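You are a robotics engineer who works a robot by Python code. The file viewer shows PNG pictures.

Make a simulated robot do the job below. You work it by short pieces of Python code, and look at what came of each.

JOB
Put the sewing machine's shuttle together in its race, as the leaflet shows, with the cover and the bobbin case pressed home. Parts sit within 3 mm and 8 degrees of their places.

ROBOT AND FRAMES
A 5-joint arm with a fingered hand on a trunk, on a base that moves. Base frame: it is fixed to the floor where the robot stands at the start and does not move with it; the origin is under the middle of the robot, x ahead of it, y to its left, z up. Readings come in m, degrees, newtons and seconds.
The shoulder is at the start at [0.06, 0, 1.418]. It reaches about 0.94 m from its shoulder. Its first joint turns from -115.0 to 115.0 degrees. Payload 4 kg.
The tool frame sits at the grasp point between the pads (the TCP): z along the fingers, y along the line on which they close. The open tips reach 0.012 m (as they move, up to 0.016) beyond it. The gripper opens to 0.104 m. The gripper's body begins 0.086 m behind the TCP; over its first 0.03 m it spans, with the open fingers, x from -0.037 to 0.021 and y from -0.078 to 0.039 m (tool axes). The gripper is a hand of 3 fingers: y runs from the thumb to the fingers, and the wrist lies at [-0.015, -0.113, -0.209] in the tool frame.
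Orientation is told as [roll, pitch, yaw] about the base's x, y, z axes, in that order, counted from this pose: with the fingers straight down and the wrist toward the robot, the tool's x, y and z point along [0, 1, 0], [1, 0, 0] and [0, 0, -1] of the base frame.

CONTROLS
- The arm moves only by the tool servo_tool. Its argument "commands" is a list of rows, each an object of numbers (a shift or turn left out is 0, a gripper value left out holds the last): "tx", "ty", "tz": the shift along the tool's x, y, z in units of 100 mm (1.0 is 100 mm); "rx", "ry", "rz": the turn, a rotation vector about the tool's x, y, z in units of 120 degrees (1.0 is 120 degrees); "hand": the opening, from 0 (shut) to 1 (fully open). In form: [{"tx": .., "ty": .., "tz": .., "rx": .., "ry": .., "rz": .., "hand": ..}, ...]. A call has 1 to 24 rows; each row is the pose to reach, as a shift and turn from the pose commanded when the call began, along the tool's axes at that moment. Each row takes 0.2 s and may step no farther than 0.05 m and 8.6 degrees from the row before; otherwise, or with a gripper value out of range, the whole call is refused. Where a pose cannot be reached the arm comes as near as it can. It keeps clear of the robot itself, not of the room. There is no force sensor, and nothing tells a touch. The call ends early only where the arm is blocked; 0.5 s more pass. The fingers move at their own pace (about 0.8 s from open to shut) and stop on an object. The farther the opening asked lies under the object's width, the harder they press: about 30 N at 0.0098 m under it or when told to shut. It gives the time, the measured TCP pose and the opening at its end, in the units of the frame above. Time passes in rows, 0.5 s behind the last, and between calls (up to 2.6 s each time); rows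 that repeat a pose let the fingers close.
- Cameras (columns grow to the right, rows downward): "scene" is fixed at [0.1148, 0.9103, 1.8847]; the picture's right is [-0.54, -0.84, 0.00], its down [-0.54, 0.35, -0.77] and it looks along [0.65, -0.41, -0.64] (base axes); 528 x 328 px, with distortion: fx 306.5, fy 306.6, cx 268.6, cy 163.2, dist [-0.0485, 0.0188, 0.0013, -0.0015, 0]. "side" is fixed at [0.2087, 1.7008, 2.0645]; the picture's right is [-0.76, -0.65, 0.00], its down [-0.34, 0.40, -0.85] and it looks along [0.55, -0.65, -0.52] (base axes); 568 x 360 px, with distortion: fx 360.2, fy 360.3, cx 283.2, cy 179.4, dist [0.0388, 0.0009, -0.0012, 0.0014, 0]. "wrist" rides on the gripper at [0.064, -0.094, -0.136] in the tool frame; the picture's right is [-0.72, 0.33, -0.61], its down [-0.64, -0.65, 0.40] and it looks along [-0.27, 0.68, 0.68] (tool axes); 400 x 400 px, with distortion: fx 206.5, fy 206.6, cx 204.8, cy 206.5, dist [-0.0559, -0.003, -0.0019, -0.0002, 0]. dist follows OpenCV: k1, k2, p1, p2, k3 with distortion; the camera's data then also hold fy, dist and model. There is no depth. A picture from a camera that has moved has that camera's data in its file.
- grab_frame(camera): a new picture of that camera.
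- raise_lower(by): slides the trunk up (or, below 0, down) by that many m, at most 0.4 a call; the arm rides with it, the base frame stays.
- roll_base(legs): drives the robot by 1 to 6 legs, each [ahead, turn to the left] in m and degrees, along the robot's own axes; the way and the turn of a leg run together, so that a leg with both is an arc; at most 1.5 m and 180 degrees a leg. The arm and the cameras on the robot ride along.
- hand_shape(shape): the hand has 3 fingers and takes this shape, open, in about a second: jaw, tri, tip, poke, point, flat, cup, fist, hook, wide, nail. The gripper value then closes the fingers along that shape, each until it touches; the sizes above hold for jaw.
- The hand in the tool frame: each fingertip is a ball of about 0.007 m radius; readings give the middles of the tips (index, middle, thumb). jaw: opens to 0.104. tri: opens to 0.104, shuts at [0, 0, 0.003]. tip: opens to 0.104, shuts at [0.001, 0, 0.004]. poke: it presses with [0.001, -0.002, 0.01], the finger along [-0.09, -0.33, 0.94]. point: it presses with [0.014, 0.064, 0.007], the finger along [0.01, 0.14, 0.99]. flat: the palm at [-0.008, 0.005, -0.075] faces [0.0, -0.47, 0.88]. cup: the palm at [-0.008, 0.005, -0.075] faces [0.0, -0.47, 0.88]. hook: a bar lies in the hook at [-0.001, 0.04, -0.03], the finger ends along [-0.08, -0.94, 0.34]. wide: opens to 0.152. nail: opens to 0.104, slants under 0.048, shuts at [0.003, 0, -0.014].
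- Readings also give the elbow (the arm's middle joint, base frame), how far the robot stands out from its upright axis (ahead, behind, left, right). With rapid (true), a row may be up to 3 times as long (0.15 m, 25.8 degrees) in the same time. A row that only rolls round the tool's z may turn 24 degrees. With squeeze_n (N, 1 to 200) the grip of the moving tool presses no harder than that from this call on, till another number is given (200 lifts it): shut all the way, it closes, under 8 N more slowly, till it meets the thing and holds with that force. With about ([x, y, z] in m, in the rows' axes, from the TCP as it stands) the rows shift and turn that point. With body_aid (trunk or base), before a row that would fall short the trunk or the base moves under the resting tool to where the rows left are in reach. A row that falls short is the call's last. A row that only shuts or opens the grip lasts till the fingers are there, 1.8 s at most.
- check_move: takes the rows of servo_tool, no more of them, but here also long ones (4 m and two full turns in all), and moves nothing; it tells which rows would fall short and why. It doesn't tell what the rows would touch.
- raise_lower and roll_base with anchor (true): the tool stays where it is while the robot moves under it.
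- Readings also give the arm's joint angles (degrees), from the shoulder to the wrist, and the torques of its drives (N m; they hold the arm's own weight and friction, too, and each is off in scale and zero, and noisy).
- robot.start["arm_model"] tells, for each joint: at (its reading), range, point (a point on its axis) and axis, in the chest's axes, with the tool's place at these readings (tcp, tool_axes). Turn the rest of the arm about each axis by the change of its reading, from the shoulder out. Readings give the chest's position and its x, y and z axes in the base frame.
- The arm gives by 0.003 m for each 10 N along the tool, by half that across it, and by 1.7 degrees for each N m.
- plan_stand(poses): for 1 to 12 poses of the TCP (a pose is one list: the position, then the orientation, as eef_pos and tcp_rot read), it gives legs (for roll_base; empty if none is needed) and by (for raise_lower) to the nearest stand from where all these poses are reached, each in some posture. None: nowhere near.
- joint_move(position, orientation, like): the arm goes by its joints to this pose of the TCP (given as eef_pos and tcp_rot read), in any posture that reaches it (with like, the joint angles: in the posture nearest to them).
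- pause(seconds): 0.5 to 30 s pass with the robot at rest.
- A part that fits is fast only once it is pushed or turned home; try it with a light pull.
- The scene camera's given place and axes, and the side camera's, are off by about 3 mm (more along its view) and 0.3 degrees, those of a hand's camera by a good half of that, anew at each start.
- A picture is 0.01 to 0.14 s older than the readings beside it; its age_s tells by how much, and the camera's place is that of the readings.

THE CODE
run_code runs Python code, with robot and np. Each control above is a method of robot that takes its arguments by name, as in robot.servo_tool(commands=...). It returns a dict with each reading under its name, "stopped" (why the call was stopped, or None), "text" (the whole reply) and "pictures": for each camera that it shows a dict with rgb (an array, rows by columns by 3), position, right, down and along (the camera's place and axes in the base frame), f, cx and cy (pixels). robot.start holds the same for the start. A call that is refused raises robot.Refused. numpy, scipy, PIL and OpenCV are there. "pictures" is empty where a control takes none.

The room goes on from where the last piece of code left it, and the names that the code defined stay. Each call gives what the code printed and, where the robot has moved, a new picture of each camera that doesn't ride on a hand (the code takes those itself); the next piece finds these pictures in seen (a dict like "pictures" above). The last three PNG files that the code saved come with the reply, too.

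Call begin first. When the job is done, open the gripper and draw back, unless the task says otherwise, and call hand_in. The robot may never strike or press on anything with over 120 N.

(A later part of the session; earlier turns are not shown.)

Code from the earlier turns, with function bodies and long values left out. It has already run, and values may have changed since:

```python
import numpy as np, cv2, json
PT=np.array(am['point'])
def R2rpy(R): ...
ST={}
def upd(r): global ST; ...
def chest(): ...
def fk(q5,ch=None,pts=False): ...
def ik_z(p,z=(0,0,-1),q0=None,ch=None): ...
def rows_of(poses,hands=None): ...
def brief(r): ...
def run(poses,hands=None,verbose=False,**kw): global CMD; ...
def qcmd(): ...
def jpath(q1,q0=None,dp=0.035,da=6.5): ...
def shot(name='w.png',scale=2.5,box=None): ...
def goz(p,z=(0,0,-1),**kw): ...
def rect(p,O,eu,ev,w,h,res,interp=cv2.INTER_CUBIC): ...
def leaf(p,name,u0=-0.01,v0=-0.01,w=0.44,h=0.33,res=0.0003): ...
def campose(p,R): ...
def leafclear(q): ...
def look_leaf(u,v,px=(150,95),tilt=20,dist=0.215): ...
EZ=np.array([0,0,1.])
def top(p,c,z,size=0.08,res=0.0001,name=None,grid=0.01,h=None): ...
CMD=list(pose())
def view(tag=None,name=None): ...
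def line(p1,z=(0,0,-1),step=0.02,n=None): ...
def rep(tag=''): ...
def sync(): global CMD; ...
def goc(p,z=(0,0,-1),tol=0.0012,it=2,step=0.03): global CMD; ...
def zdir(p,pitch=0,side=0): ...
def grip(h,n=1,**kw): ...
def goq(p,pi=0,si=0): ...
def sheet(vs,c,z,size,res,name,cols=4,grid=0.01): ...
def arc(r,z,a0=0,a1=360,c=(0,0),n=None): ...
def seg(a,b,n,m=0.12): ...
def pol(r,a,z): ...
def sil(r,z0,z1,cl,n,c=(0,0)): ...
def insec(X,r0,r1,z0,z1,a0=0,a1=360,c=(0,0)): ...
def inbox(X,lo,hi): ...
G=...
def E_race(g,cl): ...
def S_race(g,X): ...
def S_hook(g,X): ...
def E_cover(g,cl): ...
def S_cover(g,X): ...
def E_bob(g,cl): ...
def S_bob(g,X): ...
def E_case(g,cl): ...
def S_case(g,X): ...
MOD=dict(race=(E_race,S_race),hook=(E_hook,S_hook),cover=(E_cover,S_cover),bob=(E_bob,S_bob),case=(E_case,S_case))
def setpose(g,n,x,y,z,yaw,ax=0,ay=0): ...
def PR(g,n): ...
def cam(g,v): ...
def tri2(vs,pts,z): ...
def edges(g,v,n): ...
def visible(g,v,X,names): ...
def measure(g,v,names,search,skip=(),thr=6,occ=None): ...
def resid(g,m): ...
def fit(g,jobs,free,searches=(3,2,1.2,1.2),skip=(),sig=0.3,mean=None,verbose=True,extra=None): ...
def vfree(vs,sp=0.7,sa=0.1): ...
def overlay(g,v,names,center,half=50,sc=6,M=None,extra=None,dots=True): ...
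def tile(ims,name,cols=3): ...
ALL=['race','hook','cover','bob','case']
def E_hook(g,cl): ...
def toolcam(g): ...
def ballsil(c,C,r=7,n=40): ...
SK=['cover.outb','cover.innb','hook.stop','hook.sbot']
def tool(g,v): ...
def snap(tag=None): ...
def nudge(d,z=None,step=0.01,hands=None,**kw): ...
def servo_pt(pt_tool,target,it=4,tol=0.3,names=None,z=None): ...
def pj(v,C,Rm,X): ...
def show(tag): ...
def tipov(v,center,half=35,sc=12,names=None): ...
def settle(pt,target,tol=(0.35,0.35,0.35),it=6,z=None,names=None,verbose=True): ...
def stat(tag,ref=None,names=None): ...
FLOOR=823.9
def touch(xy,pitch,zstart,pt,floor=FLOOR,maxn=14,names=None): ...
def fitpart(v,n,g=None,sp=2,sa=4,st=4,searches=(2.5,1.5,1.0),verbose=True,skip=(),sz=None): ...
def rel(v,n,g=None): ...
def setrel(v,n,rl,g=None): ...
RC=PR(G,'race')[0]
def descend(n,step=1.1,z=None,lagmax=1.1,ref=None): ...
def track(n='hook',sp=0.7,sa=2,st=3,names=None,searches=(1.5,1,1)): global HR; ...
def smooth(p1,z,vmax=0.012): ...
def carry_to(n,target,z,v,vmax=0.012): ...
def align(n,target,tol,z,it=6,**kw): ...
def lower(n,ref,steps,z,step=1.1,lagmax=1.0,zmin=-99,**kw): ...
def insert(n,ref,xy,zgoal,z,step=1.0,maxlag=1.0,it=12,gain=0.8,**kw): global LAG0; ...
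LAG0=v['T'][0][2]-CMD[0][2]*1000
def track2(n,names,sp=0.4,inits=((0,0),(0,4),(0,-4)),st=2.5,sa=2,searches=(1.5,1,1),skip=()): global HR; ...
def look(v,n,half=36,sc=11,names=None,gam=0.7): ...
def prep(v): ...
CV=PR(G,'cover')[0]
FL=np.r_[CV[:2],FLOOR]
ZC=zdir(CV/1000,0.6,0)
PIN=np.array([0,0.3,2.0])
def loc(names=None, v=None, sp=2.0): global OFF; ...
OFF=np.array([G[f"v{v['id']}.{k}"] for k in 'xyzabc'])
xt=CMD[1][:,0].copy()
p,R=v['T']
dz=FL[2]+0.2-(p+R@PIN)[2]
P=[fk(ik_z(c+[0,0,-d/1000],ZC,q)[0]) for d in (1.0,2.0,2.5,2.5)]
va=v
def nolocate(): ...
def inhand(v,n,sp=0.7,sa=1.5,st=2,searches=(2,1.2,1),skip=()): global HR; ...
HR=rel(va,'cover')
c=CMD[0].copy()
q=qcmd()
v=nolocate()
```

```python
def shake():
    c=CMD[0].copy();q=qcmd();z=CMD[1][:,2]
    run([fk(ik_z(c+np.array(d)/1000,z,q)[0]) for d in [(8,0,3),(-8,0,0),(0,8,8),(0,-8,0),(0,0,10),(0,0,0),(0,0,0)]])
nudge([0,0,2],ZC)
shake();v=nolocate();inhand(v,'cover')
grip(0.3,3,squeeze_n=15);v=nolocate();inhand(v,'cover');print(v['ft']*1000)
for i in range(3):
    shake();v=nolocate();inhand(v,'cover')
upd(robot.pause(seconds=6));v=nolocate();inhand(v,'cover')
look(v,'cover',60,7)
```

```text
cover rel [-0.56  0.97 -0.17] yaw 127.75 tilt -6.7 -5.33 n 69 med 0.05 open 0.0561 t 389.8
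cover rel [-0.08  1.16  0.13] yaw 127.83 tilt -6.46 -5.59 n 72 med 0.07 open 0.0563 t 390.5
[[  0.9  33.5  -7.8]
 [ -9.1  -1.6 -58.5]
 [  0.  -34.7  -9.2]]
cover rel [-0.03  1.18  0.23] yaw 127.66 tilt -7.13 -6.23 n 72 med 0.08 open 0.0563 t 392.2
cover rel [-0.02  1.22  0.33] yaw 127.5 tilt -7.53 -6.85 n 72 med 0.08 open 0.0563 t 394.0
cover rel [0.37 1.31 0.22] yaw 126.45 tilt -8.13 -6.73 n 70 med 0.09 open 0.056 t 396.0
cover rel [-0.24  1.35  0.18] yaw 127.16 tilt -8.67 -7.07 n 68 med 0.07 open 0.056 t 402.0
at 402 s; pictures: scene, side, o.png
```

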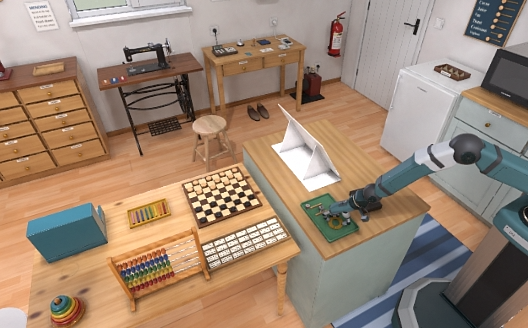

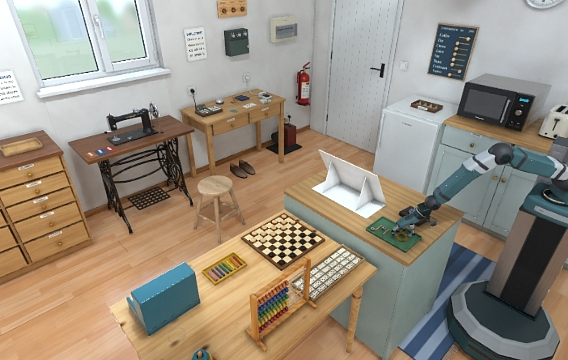

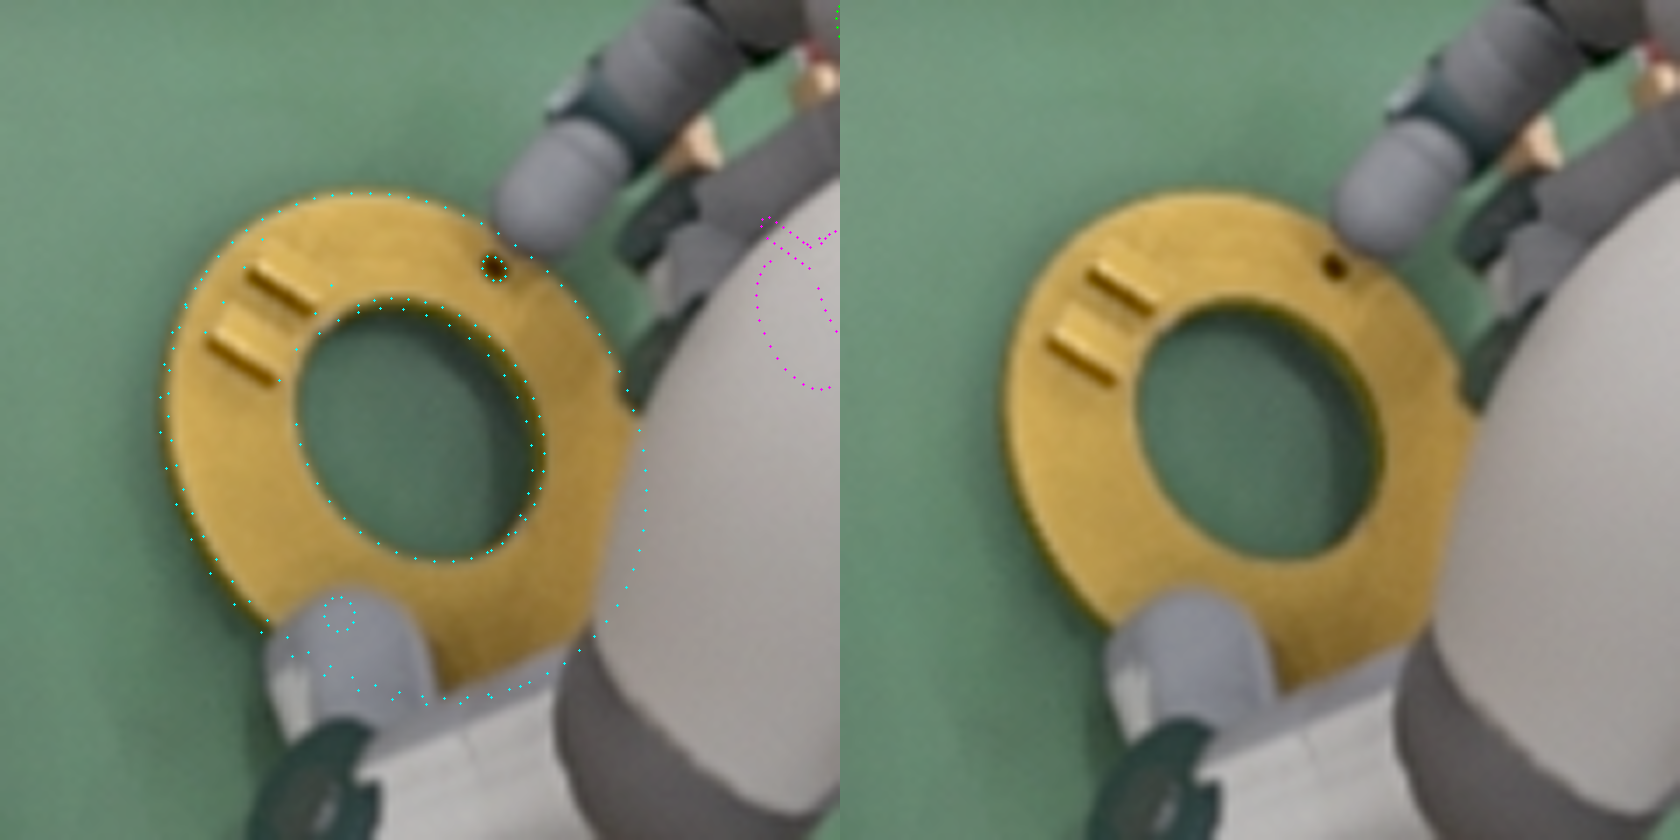

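```python
dz=827.3-PR(G,'cover')[0][2];print(dz)
nudge([0,0,dz+0.3],ZC,step=0.002)
c=CMD[0].copy();q=qcmd();run([fk(ik_z(c+[0,0,d/1000],ZC,q)[0]) for d in (1,2.5,4,4)],[0.57]*4,squeeze_n=10)
nudge([0,0,3],ZC)
setpose(G,'cover',*CV,127.1);v=nolocate();fitpart(v,'cover',sp=2,sa=2,st=0,sz=0.3);CV=PR(G,'cover')[0];print(ST['opening'],v['ft']*1000)
G['cover.z']=827.3;CV[2]=827.3;FL=np.r_[CV[:2],FLOOR]
PIN=np.array([-1.7,0.6,2.0])
v=settle(PIN,FL+[0,0,6],z=ZC,tol=(.35,.35,1.5),names=['cover','race','hook'])
p,R=v['T'];dz=FL[2]+0.6-(p+R@PIN)[2];nudge([0,0,dz],ZC);v=stat('down',FL,names=['cover']);print(rel(v,'cover')[0])
```

```text
-7.555172595391014
n 88 med|r| 0.095
cover.x=676.57±0.14, cover.y=211.38±0.06, cover.z=827.58±0.18, cover.a=127.05±0.37
0.0586 [[  0.1  35.9  -6.1]
 [ -8.8  -3.8 -48.5]
 [  0.4 -36.8  -7.4]]
  err [-0.98  1.53 -2.61] rpy [-0.3  -0.53 37.29] tq [ -0.11 -23.85  -4.92  -0.73   0.08]
  err [ 0.49  0.02 -1.29] rpy [-0.18 -0.58 37.37] tq [ -0.33 -24.29  -4.7   -0.94   0.07]
  err [-0.01 -0.34  0.19] rpy [-0.17 -0.58 37.32] tq [ -0.51 -23.65  -5.07  -0.97   0.11]
down pin-ref [0.46 0.48 2.04] cmd [-11.83   0.67  -1.54] rpy [-0.26 -0.56 37.35] tq [  0.86 -21.77  -4.13  -0.65  -0.04] ft [[0.1, 35.9, -6.1000000000000005], [0.4, -36.8, -7.4]] open 0.0585
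[-1.8135 -0.0412  0.6368]
at 407 s; pictures: scene, side
```

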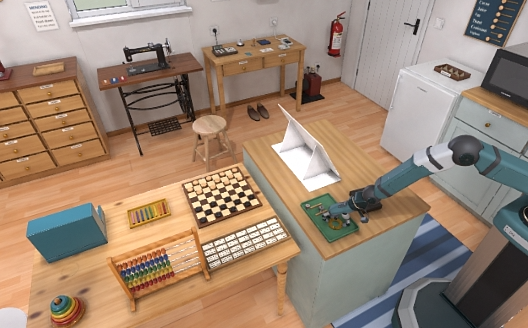

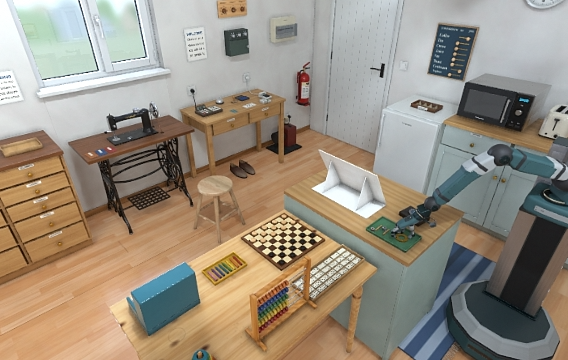

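```python
c=CMD[0].copy();q=qcmd()
P=[fk(ik_z(c+[0,0,-d/1000],ZC,q)[0]) for d in (0.6,1.4,1.8,1.8)]
run(P,[0.525,0.45,0.3,0.3],squeeze_n=8)
grip(0.3,2,squeeze_n=12)
va=nolocate();fitpart(va,'cover',sp=1.5,sa=2,st=0,sz=0.5);HR=rel(va,'cover');print(HR[0],va['tq'],va['ft']*1000)
nudge([0,0,11],ZC,step=0.002);v=nolocate();inhand(v,'cover');inhand(v,'cover')
for i in range(2):
    shake();v=nolocate();inhand(v,'cover')
look(v,'cover',60,7)
```

```text
n 73 med|r| 0.112
cover.x=676.09±0.18, cover.y=211.02±0.07, cover.z=827.34±0.22, cover.a=127.16±0.43
[-0.8165  1.11    0.447 ] [ -0.23 -19.57  -3.65  -0.12   0.06] [[  0.9  33.2  -6.7]
 [ -8.5  -2.1 -58.3]
 [  1.9 -35.2  -7.6]]
cover rel [-0.71  1.23  0.62] yaw 127.68 tilt -2.03 -1.58 n 73 med 0.07 open 0.0572 t 410.0
cover rel [-0.75  1.3   0.72] yaw 127.72 tilt -2.09 -1.67 n 73 med 0.07 open 0.0572 t 410.0
cover rel [-0.92  1.24  0.39] yaw 126.08 tilt -3.15 -3.01 n 70 med 0.07 open 0.057 t 411.9
cover rel [-1.03  1.12  0.6 ] yaw 127.94 tilt -4.89 -4.16 n 72 med 0.07 open 0.0573 t 413.6
at 414 s; pictures: scene, side, o.png
```

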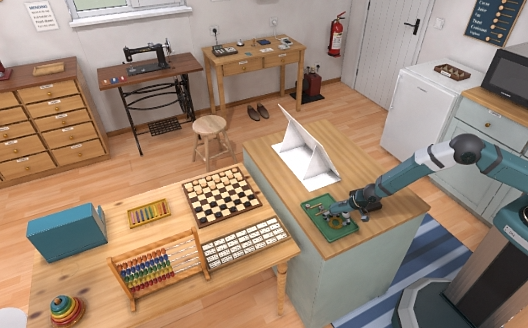

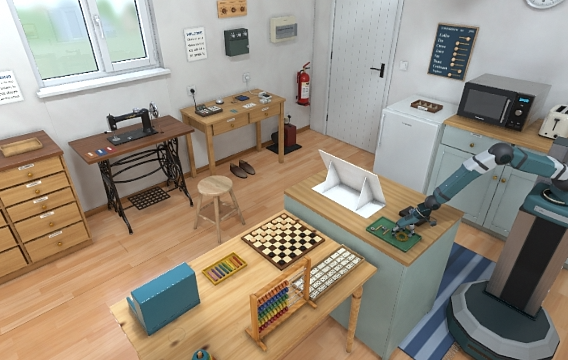

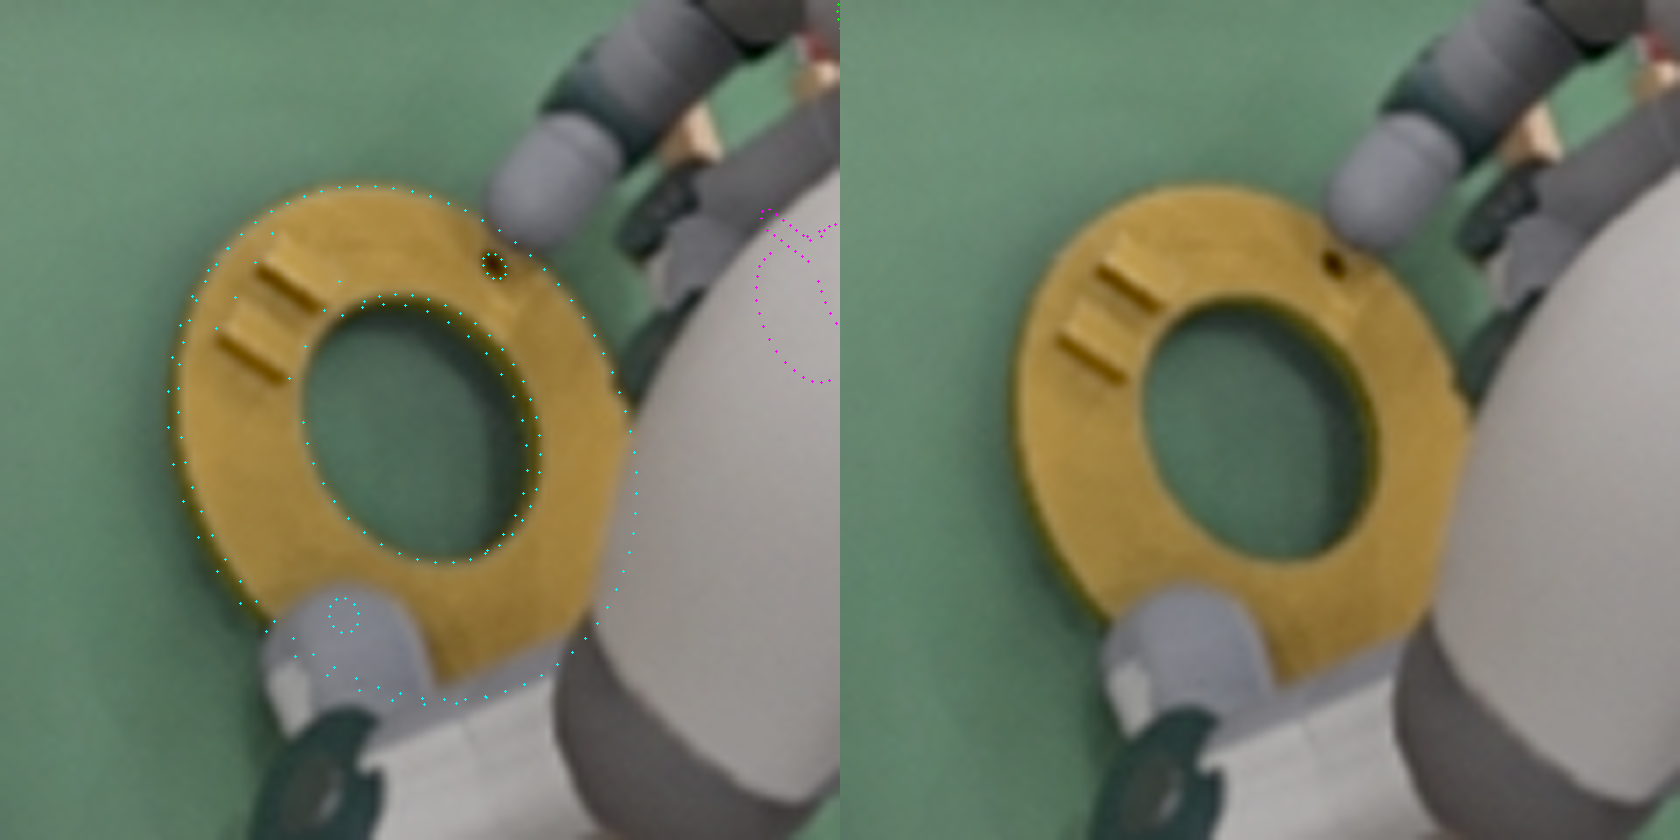

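```python
def need_drive(target_mm,yaw_tool,pitch=0.5):
    c,C=chest();h=np.array([C[0,0],C[1,0],0]);h/=np.linalg.norm(h)
    from scipy.optimize import brentq
    def f_(d):
        ch=(c+h*d,C);p=np.array(target_mm)/1000;dd=p-(ch[0]+C@PT[1]);dd[2]=0;dd/=np.linalg.norm(dd);z=-EZ+np.tan(np.radians(pitch))*dd
        q0=[np.degrees(np.arctan2(C[1,0],C[0,0])-np.arctan2(dd[1],dd[0])),50,100,-10,0]
        q,e=ik_z(p,z,q0,ch);f_.q=(q,e);return R2rpy(fk(q,ch)[1])[2]-yaw_tool
    d=brentq(f_,-0.2,0.55);f_(d);return d,f_.q
YT=R2rpy(v['T'][1])[2]-(127.3-G['race.a']);print('tool yaw wanted',YT,need_drive(RC+[0,0,5],YT))
smooth(CMD[0]+[0,0,0.028],ZC,0.008)
p=np.array([0.66,0.10,CMD[0][2]]);smooth(p,zdir(p,0.5,0),0.015);v=nolocate();inhand(v,'cover',st=3)
r=upd(robot.roll_base(legs=[[0.16,0]]));sync();print(r['robot x, y, heading'],r['eef_pos'],r['tcp_rot'],r['stopped'],r['chest axes'][2])
v=nolocate();inhand(v,'cover',st=4,searches=(3,2,1,1));inhand(v,'cover')
look(v,'cover',60,7)
```

```text
tool yaw wanted -14.00404303314086 (0.31571538614706157, (array([ 98.0177,  47.5725, 116.2262, -21.196 ,   0.8535]), np.float64(1.8081425245952687e-11)))
cover rel [-0.67  1.2   0.44] yaw 119.01 tilt -8.29 -4.32 n 65 med 0.18 open 0.057 t 418.7
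[0.1685, -0.1102, 84.8] [0.6885, 0.2584, 0.8631] [-0.3, -0.4, 28.9] None [-0.008, 0.0037, 1.0]
cover rel [-0.38  1.2   0.45] yaw 118.78 tilt -9.37 -5.11 n 69 med 0.11 open 0.057 t 420.7
cover rel [-0.37  1.19  0.42] yaw 118.76 tilt -9.4 -5.09 n 70 med 0.11 open 0.057 t 420.7
at 421 s; pictures: scene, side, o.png
```

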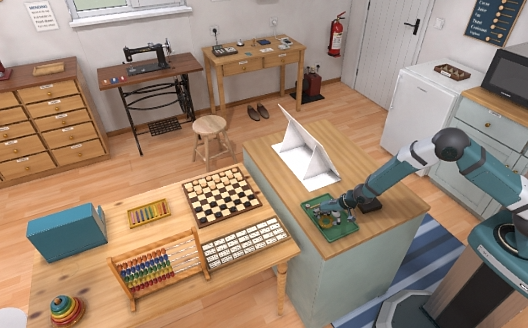

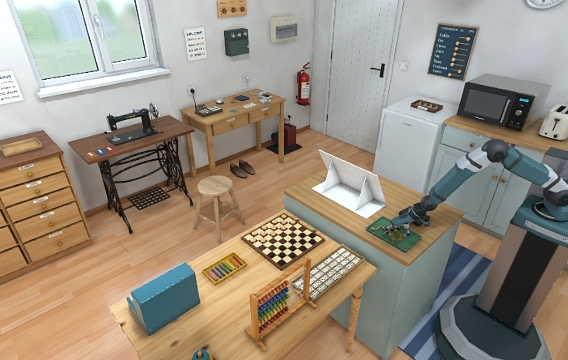

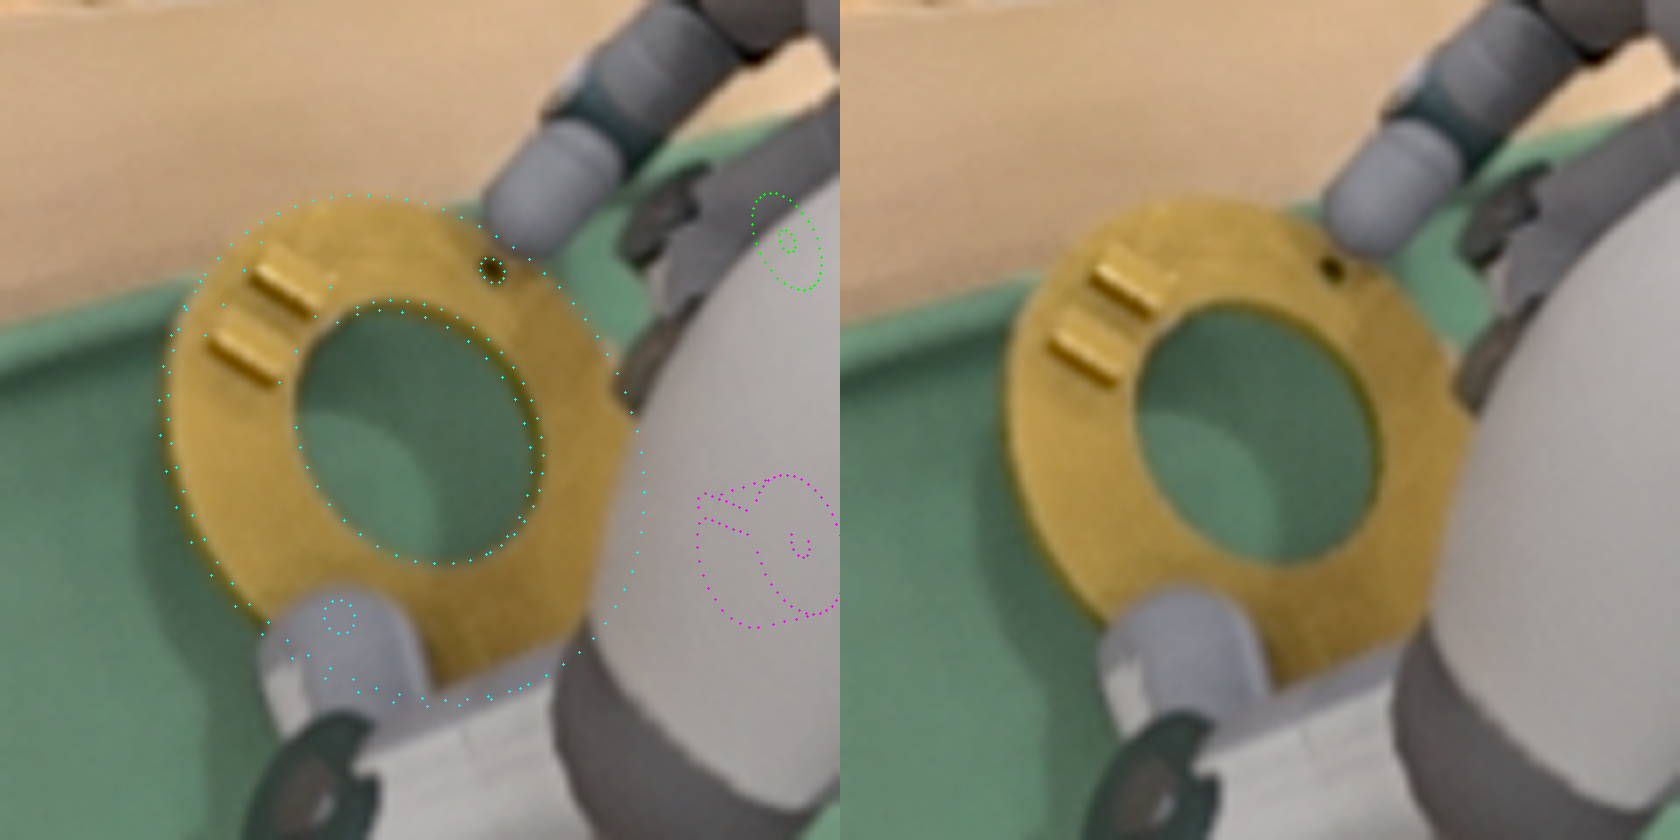

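```python
p=np.array([0.675,0.09,0.875]);smooth(p,zdir(p,0.5,0),0.02)
d,_=need_drive(RC+[0,0,5],YT);print(d)
r=upd(robot.roll_base(legs=[[round(d,3),0]]));sync();print(r['robot x, y, heading'],r['eef_pos'],r['tcp_rot'],r['stopped'],r['chest axes'][2])
v=nolocate();inhand(v,'cover',st=4,searches=(3,2,1,1));inhand(v,'cover')
print(need_drive(RC+[0,0,5],YT))
look(v,'cover',60,7)
```

```text
Traceback (most recent call last):
  File "code65", line 3, in <module>
    d,_=need_drive(RC+[0,0,5],YT);print(d)
        ~~~~~~~~~~^^^^^^^^^^^^^^^
  File "code64", line 9, in need_drive
    d=brentq(f_,-0.2,0.55);f_(d);return d,f_.q
ValueError: f(a) and f(b) must have different signs
at 425 s; pictures: scene, side
```

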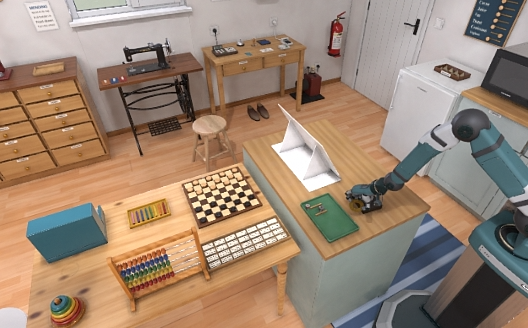

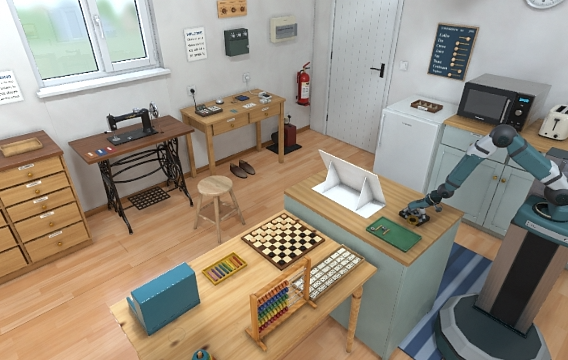

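```python
def need_drive(target_mm,yaw_tool,pitch=0.5):
    c,C=chest();h=np.array([C[0,0],C[1,0],0]);h/=np.linalg.norm(h);p=np.array(target_mm)/1000
    def f_(d):
        ch=(c+h*d,C);dd=p-(ch[0]+C@PT[1]);dd[2]=0;dd/=np.linalg.norm(dd);z=-EZ+np.tan(np.radians(pitch))*dd
        q0=[np.degrees(np.arctan2(C[1,0],C[0,0])-np.arctan2(dd[1],dd[0])),50,100,-10,0]
        q,e=ik_z(p,z,q0,ch);f_.q=(np.round(q,1),e);return R2rpy(fk(q,ch)[1])[2]-yaw_tool
    d=0.
    for i in range(8): d+=f_(d)/105
    return d,f_.q,f_(d)
d,qq,e=need_drive(RC+[0,0,5],YT);print(d,qq,e);assert 0.1<d<0.22 and abs(e)<0.05
r=upd(robot.roll_base(legs=[[round(d,3),0]]));sync();print(r['robot x, y, heading'],r['eef_pos'],r['tcp_rot'],r['stopped'],r['chest axes'][2])
v=nolocate();inhand(v,'cover',st=4,searches=(3,2,1,1));inhand(v,'cover')
print(need_drive(RC+[0,0,5],YT))
look(v,'cover',60,7)
```

```text
0.1683162758408056 (array([ 98.8,  48.6, 114. , -19.6,  -0.1]), np.float64(1.1202885841221644e-12)) 3.021582983819826e-12
[0.1802, 0.0516, 84.4] [0.6922, 0.2553, 0.8743] [0.0, -0.2, 13.7] None [-0.0029, 0.0009, 1.0]
cover rel [-0.03  1.33  0.88] yaw 102.47 tilt -14.26 -3.39 n 69 med 0.13 open 0.057 t 426.9
cover rel [-0.07  1.5   1.1 ] yaw 102.16 tilt -14.42 -3.46 n 71 med 0.13 open 0.057 t 426.9
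(np.float64(-0.0007726088609990948), (array([ 98.6,  47.5, 116. , -20.8,   0. ]), np.float64(1.5006329512345928e-11)), np.float64(-1.156408302449563e-12))
at 427 s; pictures: scene, side, o.png
```

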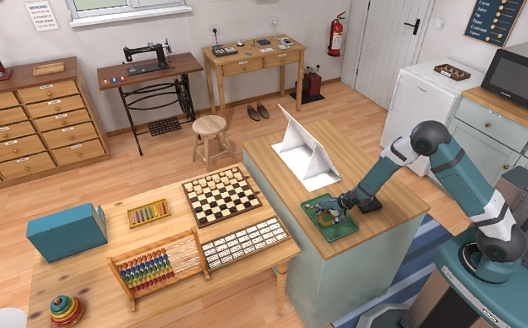

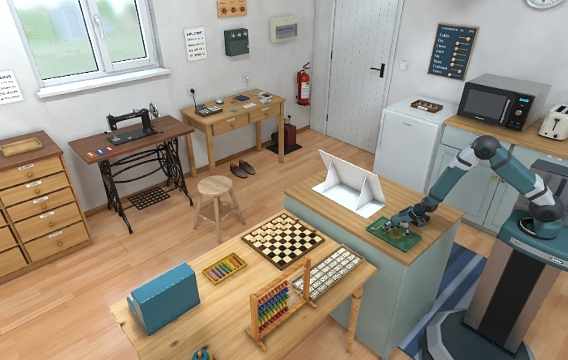

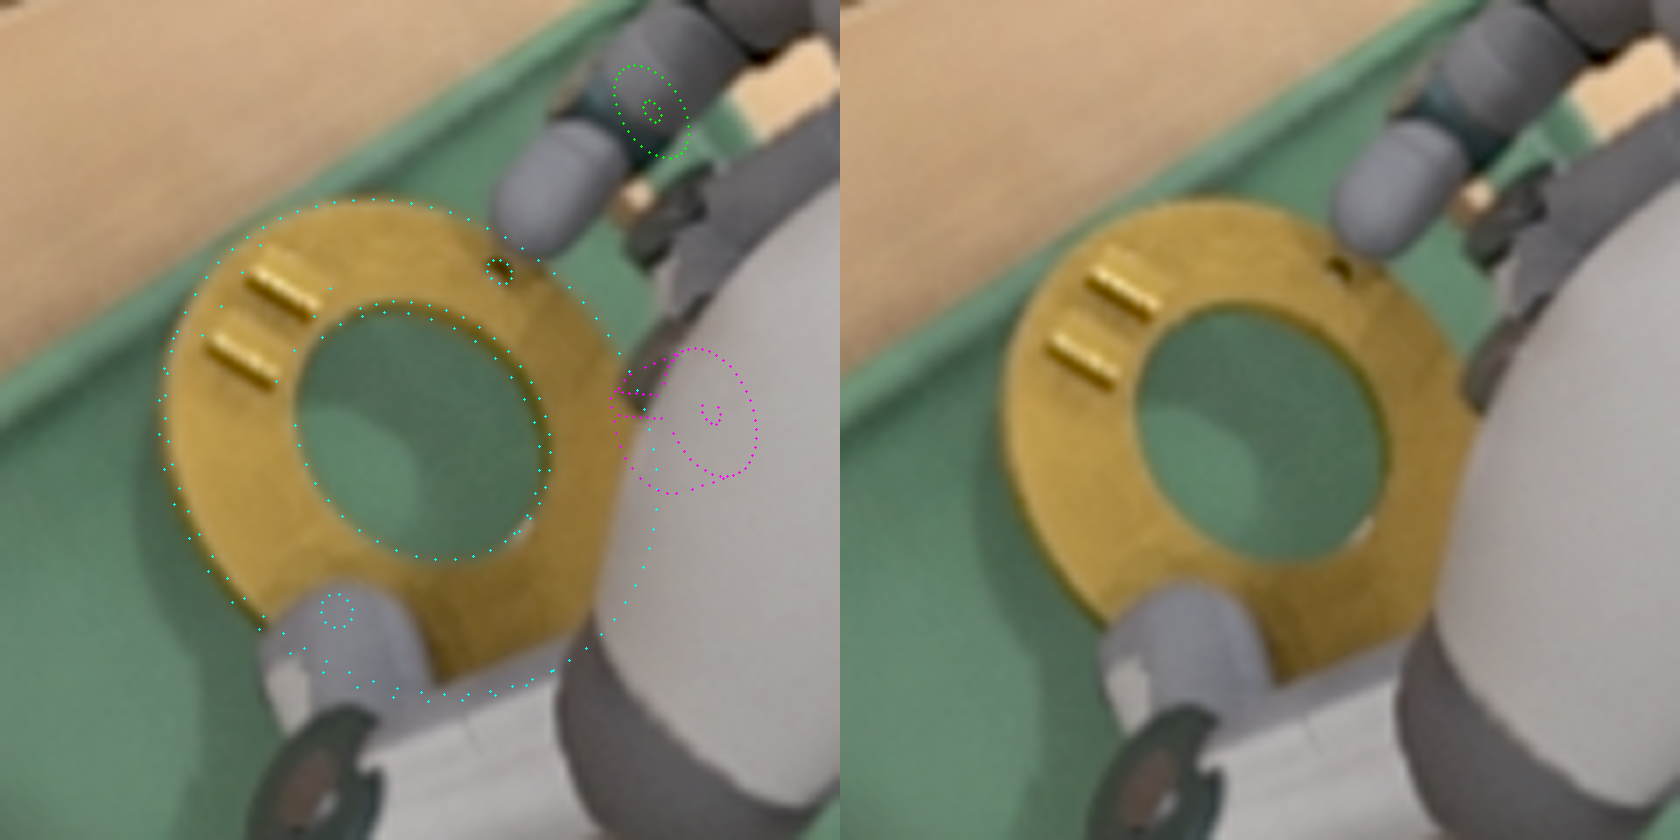

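```python
p=np.array([0.685,0.195,0.85]);ZT=zdir(p,0.5,0);smooth(p,ZT,0.015)
v=nolocate();inhand(v,'cover',st=3)
dz=829.0-PR(G,'cover')[0][2];nudge([0,0,dz],ZT,step=0.003)
v=nolocate();inhand(v,'cover',st=8,searches=(4,3,2,1));print(PR(G,'cover')[0],v['tq'])
for i in range(4):
    if v['tq'][3]>-0.65 or np.hypot(G['cover.tx'],G['cover.ty'])<1: break
    nudge([0,0,-1.1],ZT);v=nolocate();inhand(v,'cover',st=4,searches=(3,2,1));print(PR(G,'cover')[0],v['tq'])
look(v,'cover',60,7)
```

```text
cover rel [-0.12  1.48  1.22] yaw 96.17 tilt -14.96 -2.45 n 69 med 0.08 open 0.057 t 429.3
cover rel [-0.42  1.44  0.8 ] yaw 96.99 tilt -4.38 -1.13 n 73 med 0.08 open 0.057 t 431.0
[684.5218 198.3954 828.9889] [ -0.23 -19.09  -2.84  -1.02   0.07]
cover rel [-0.66  1.62  0.62] yaw 97.6 tilt -2.41 -0.27 n 73 med 0.12 open 0.0569 t 431.9
[685.6297 198.0561 828.7446] [ -0.3  -18.56  -3.06  -1.02   0.  ]
cover rel [-0.7   1.55  0.58] yaw 97.56 tilt 0.13 0.08 n 73 med 0.1 open 0.0569 t 432.3
[686.1032 197.2925 827.4166] [  0.08 -19.22  -3.04  -0.98   0.07]
at 432 s; pictures: scene, side, o.png
```

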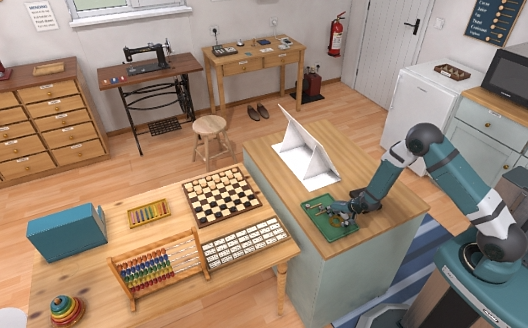

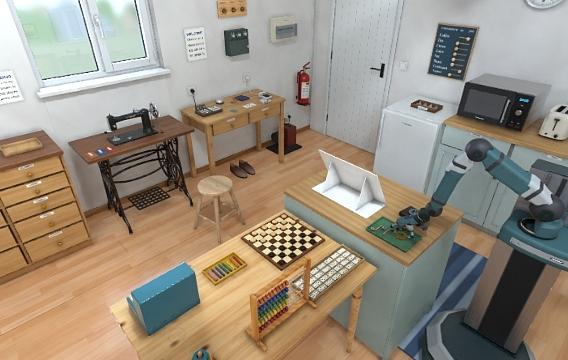

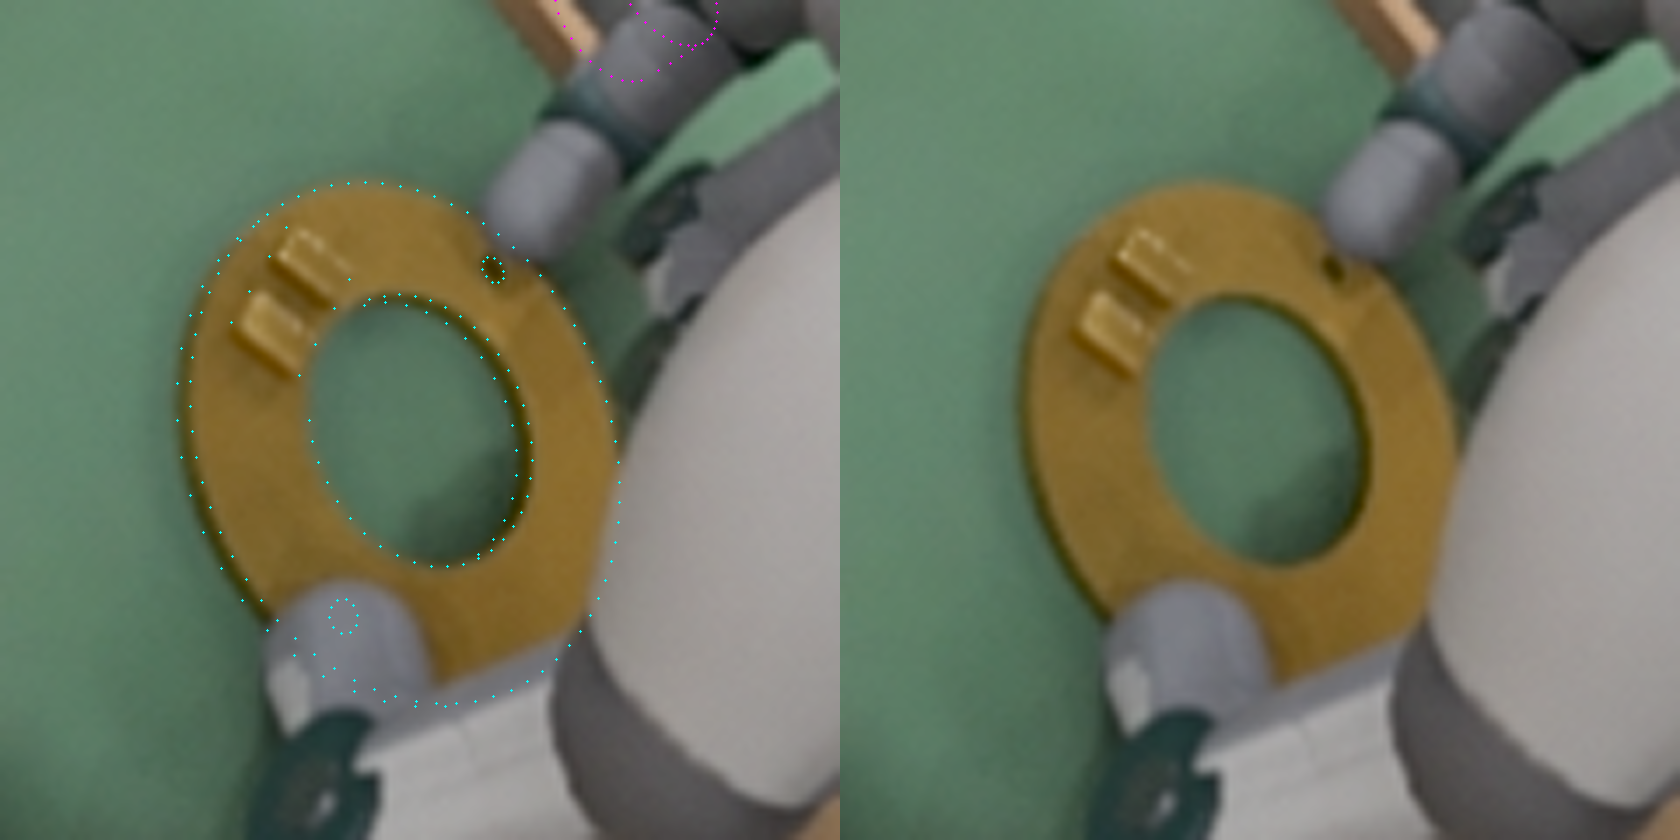

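```python
_measure=measure;OCC=[None]
def measure(g,v,names,search,skip=(),thr=6,occ=None):
    if OCC[0] is None: return _measure(g,v,names,search,skip,thr,occ)
    out=[]
    for n in names:
        g2=dict(g)
        for m in OCC[0]:   # grow the other things a little, so that no edge is taken next to their outline
            if m!=n:
                if m=='cover': g2.update(c_R=g['c_R']+1.5,c_r=g['c_r']-1.5)
                if m=='bob': g2.update(o_R=g['o_R']+1.5)
                if m=='case': g2.update(k_R=g['k_R']+1.5,f_w=g['f_w']+1.2)
        out+=_measure(g2,v,[n],search,skip,thr,list(set(OCC[0]+[n])))
    return out
def both(n,names,wide=False,**kw):
    v=nolocate();setrel(v,n,HR);OCC[0]=names+[n]
    if wide:
        global OFF
        fit(G,[(v,names)],vfree([v],2.5,0.12),searches=(4,3,2,1.2),skip=SK,verbose=False);OFF=np.array([G[f"v{v['id']}.{k}"] for k in 'xyzabc']);v['T']=tool(G,v);setrel(v,n,HR);print('OFF',np.round(OFF,2))
    loc(names,v);inhand(v,n,**kw);OCC[0]=None
    print('    to race',np.round(PR(G,n)[0]-RC,2),'dyaw',round(G[n+'.a']-G['race.a'],2),'sd',np.round(v['sd'],2),'lag',round(v['T'][0][2]-CMD[0][2]*1000-LAG0,2),'tq',v['tq']);return v
smooth(CMD[0]+[0,0,0.05],ZT,0.012)
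ZR=zdir(RC/1000,0.5,0);v=nolocate()
carry_to('cover',RC+[0,0,20],ZR,v,0.02)
v=both('cover',['race','hook'],wide=True,st=3,searches=(3,2,1,1))
look(v,'cover',95,4.5) if 0 else tile([overlay(G,v,ALL,RC,100,4),overlay(G,v,ALL,RC,100,4,dots=False)],'o.png',2)
```

```text
OFF [ 2.04 -0.32 -5.03 -0.03  0.03 -0.04]
cover rel [-0.06  1.56  0.41] yaw 75.74 tilt -2.63 0.96 n 73 med 0.1 open 0.0569 t 438.1
    to race [ 3.57 -1.23 14.61] dyaw -0.1 sd [0.07 0.06 0.16] lag -3.8 tq [ -0.7  -18.99  -3.95  -0.87   0.13]
at 438 s; pictures: scene, side, o.png
```

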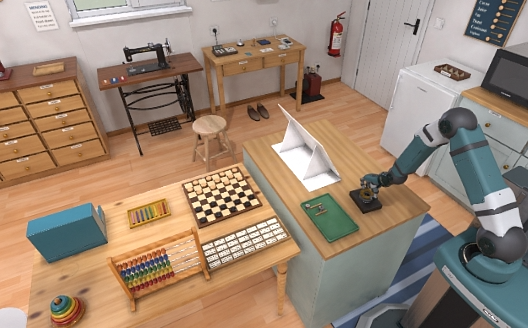

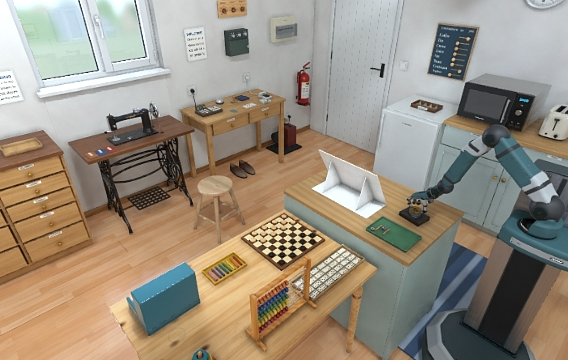

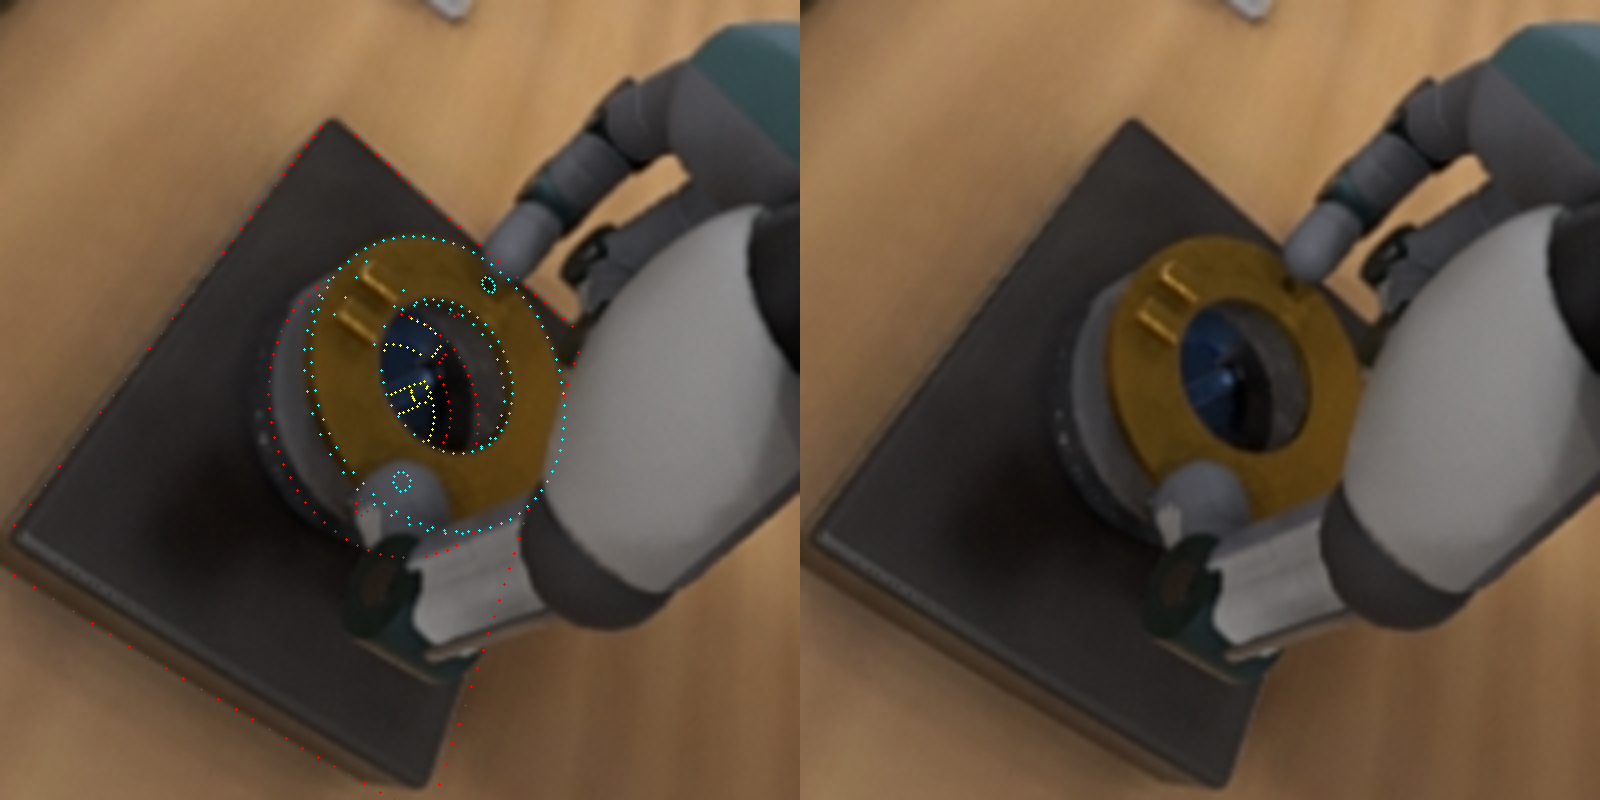

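```python
vbad=v
OFF=np.array([0.5,0.4,-0.9,0,0,0.])
G.update(b_e=G['b_w'])
def E_race(g,cl):
    w,e,n_,s_,z=g['b_w'],g['b_e'],g['b_n'],g['b_s'],-g['r_h']
    return dict(out=arc(g['r_R'],0,n=72),inn=arc(g['r_r'],0,n=56),drv=arc(g['d_r'],g['d_z'],180+g['d_a']+6,360-g['d_a']-6,n=16),
      bn=seg((-w,n_,z),(e,n_,z),30,.05),bs=seg((-w,-s_,z),(e,-s_,z),30,.05),be=seg((e,-s_,z),(e,n_,z),24,.05),bw=seg((-w,-s_,z),(-w,n_,z),24,.05))
MOD['race']=(E_race,S_race)
RV2=[]
for dy,dx in ((-0.055,0.0),(-0.05,-0.03)):
    p=np.r_[RC[:2]/1000+[dx,dy],0.879];smooth(p,zdir(p,0.5,0),0.02)
    v=nolocate();setrel(v,'cover',HR);OCC[0]=['race','hook','cover']
    fit(G,[(v,['race','hook'])],vfree([v],2,0.07),searches=(3,2,1.2,1),skip=SK+['race.bn','race.bs','race.be','race.bw']);OCC[0]=None
    print(np.round([G[f"v{v['id']}.{k}"] for k in 'xyzabc'],2));v['T']=tool(G,v);inhand(v,'cover');RV2.append((v,dict(G)))
tile([overlay(g_,a,['race','hook','cover'],RC,110,4) for a,g_ in RV2],'o.png',2)
```

```text
n 202 med|r| 0.173

[-0.88  1.19  0.25 -0.03  0.01 -0.01]
cover rel [0.03 1.4  0.28] yaw 69.49 tilt -2.63 1.58 n 66 med 0.14 open 0.0569 t 439.8
n 192 med|r| 0.135

[-2.03  1.85  0.55 -0.    0.   -0.01]
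cover rel [-0.21  1.29  0.21] yaw 68.89 tilt -3.04 1.38 n 57 med 0.17 open 0.0569 t 440.9
at 441 s; pictures: scene, side, o.png
```

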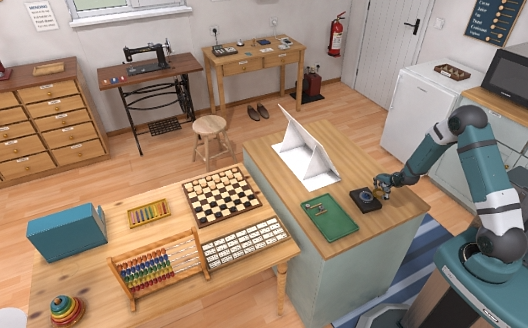

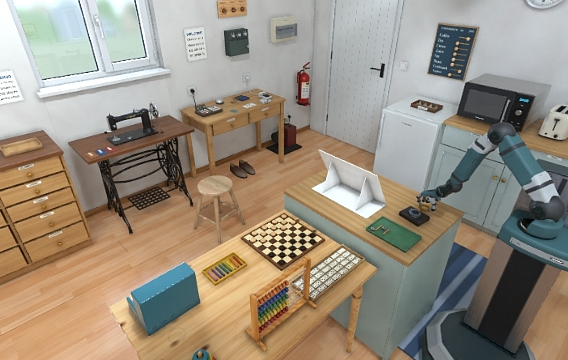

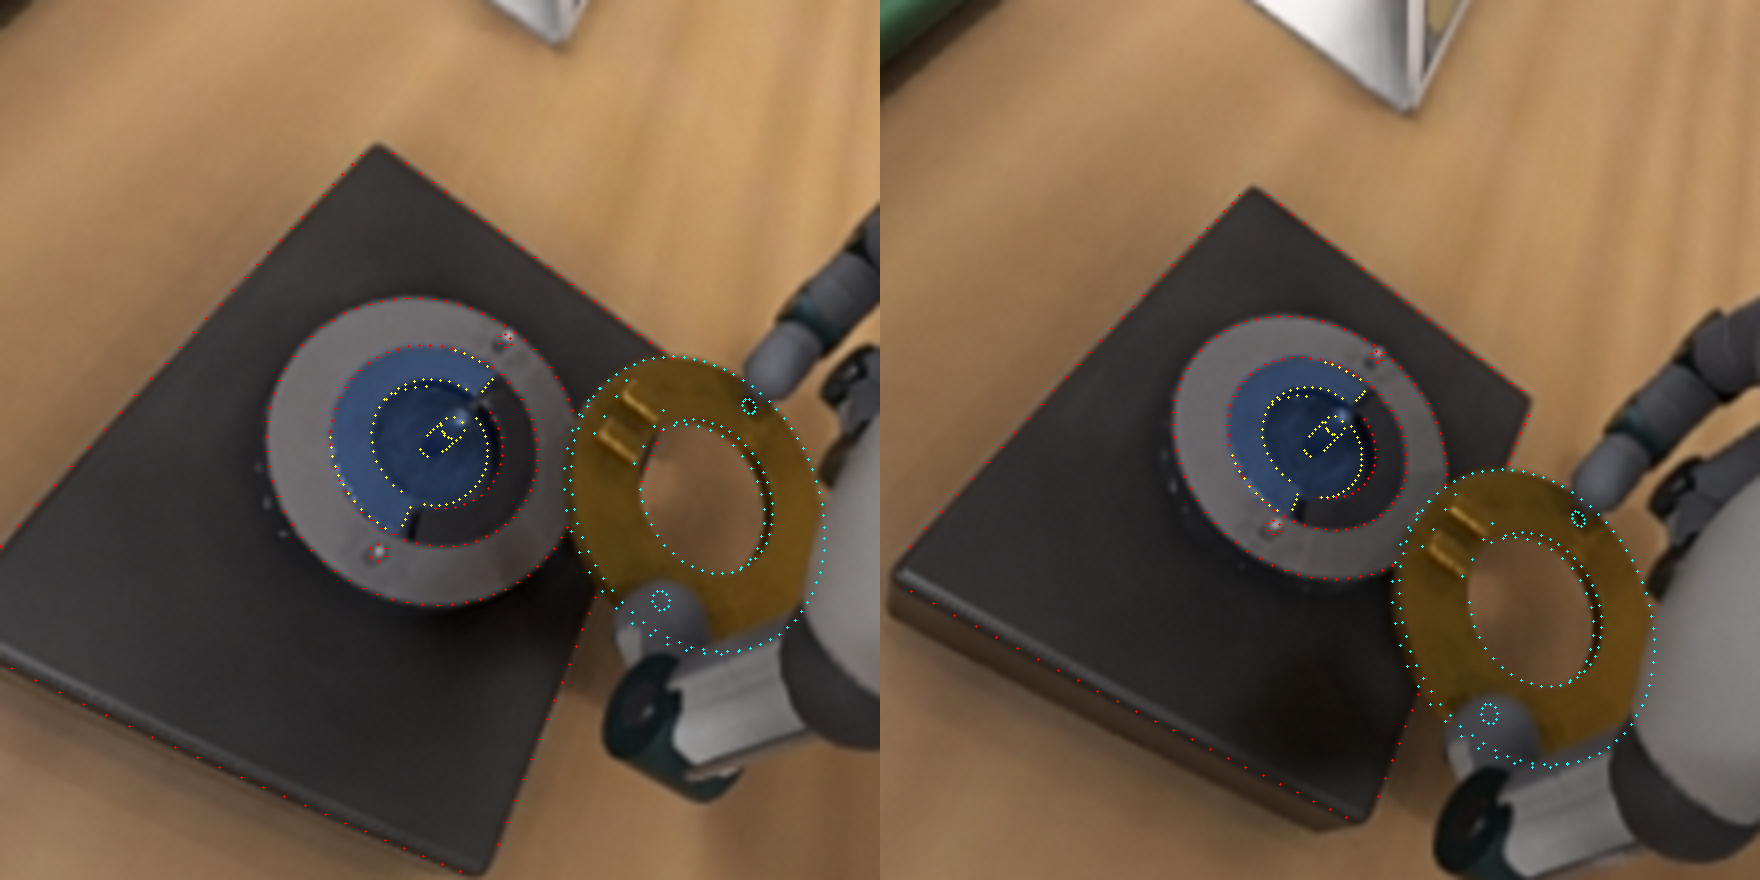

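```python
SK=['cover.outb','cover.innb','hook.stop','hook.sbot','hook.stud','hook.foot','race.bw']
OFF=np.array([-1.4,1.5,0.4,0,0,0.])
v=nolocate();carry_to('cover',RC+[0,0,15],ZR,v,0.015)
NM=['race','hook']
v=both('cover',NM)
def perlabel(v):
    for m in v['M']:
        r=resid(G,m);print(m['n'],{l:(int((m['lab']==l).sum()),round(float(np.median(r[m['lab']==l])),2)) for l in np.unique(m['lab']).tolist()})
perlabel(v);print(v['d'])
def look2(v,half=100,sc=4,names=None):
    vv={**v,'rgb':np.clip((v['rgb']/255.)**0.7*270,0,255).astype(np.uint8)}
    tile([overlay(G,vv,names or ALL,RC,half,sc),overlay(G,vv,names or ALL,RC,half,sc,dots=False)],'o.png',2)
look2(v,90,5)
```

```text
cover rel [-0.29  1.62  0.33] yaw 75.67 tilt -2.54 1.26 n 73 med 0.1 open 0.0569 t 442.5
    to race [-0.26 -1.1  15.3 ] dyaw -0.17 sd [0.15 0.07 0.18] lag 2.45 tq [ -0.44 -18.89  -3.95  -1.07   0.18]
race {'be': (15, -0.06), 'bn': (30, 0.0), 'bs': (6, -0.05), 'drv': (1, 0.3), 'inn': (14, 0.15), 'out': (23, 0.04)}
hook {'disc': (8, -0.4), 'inn': (2, 0.72), 'out': (1, -0.79)}
[-1.8228  1.6779 -0.3947 -0.0077  0.0175 -0.0419]
at 443 s; pictures: scene, side, o.png
```

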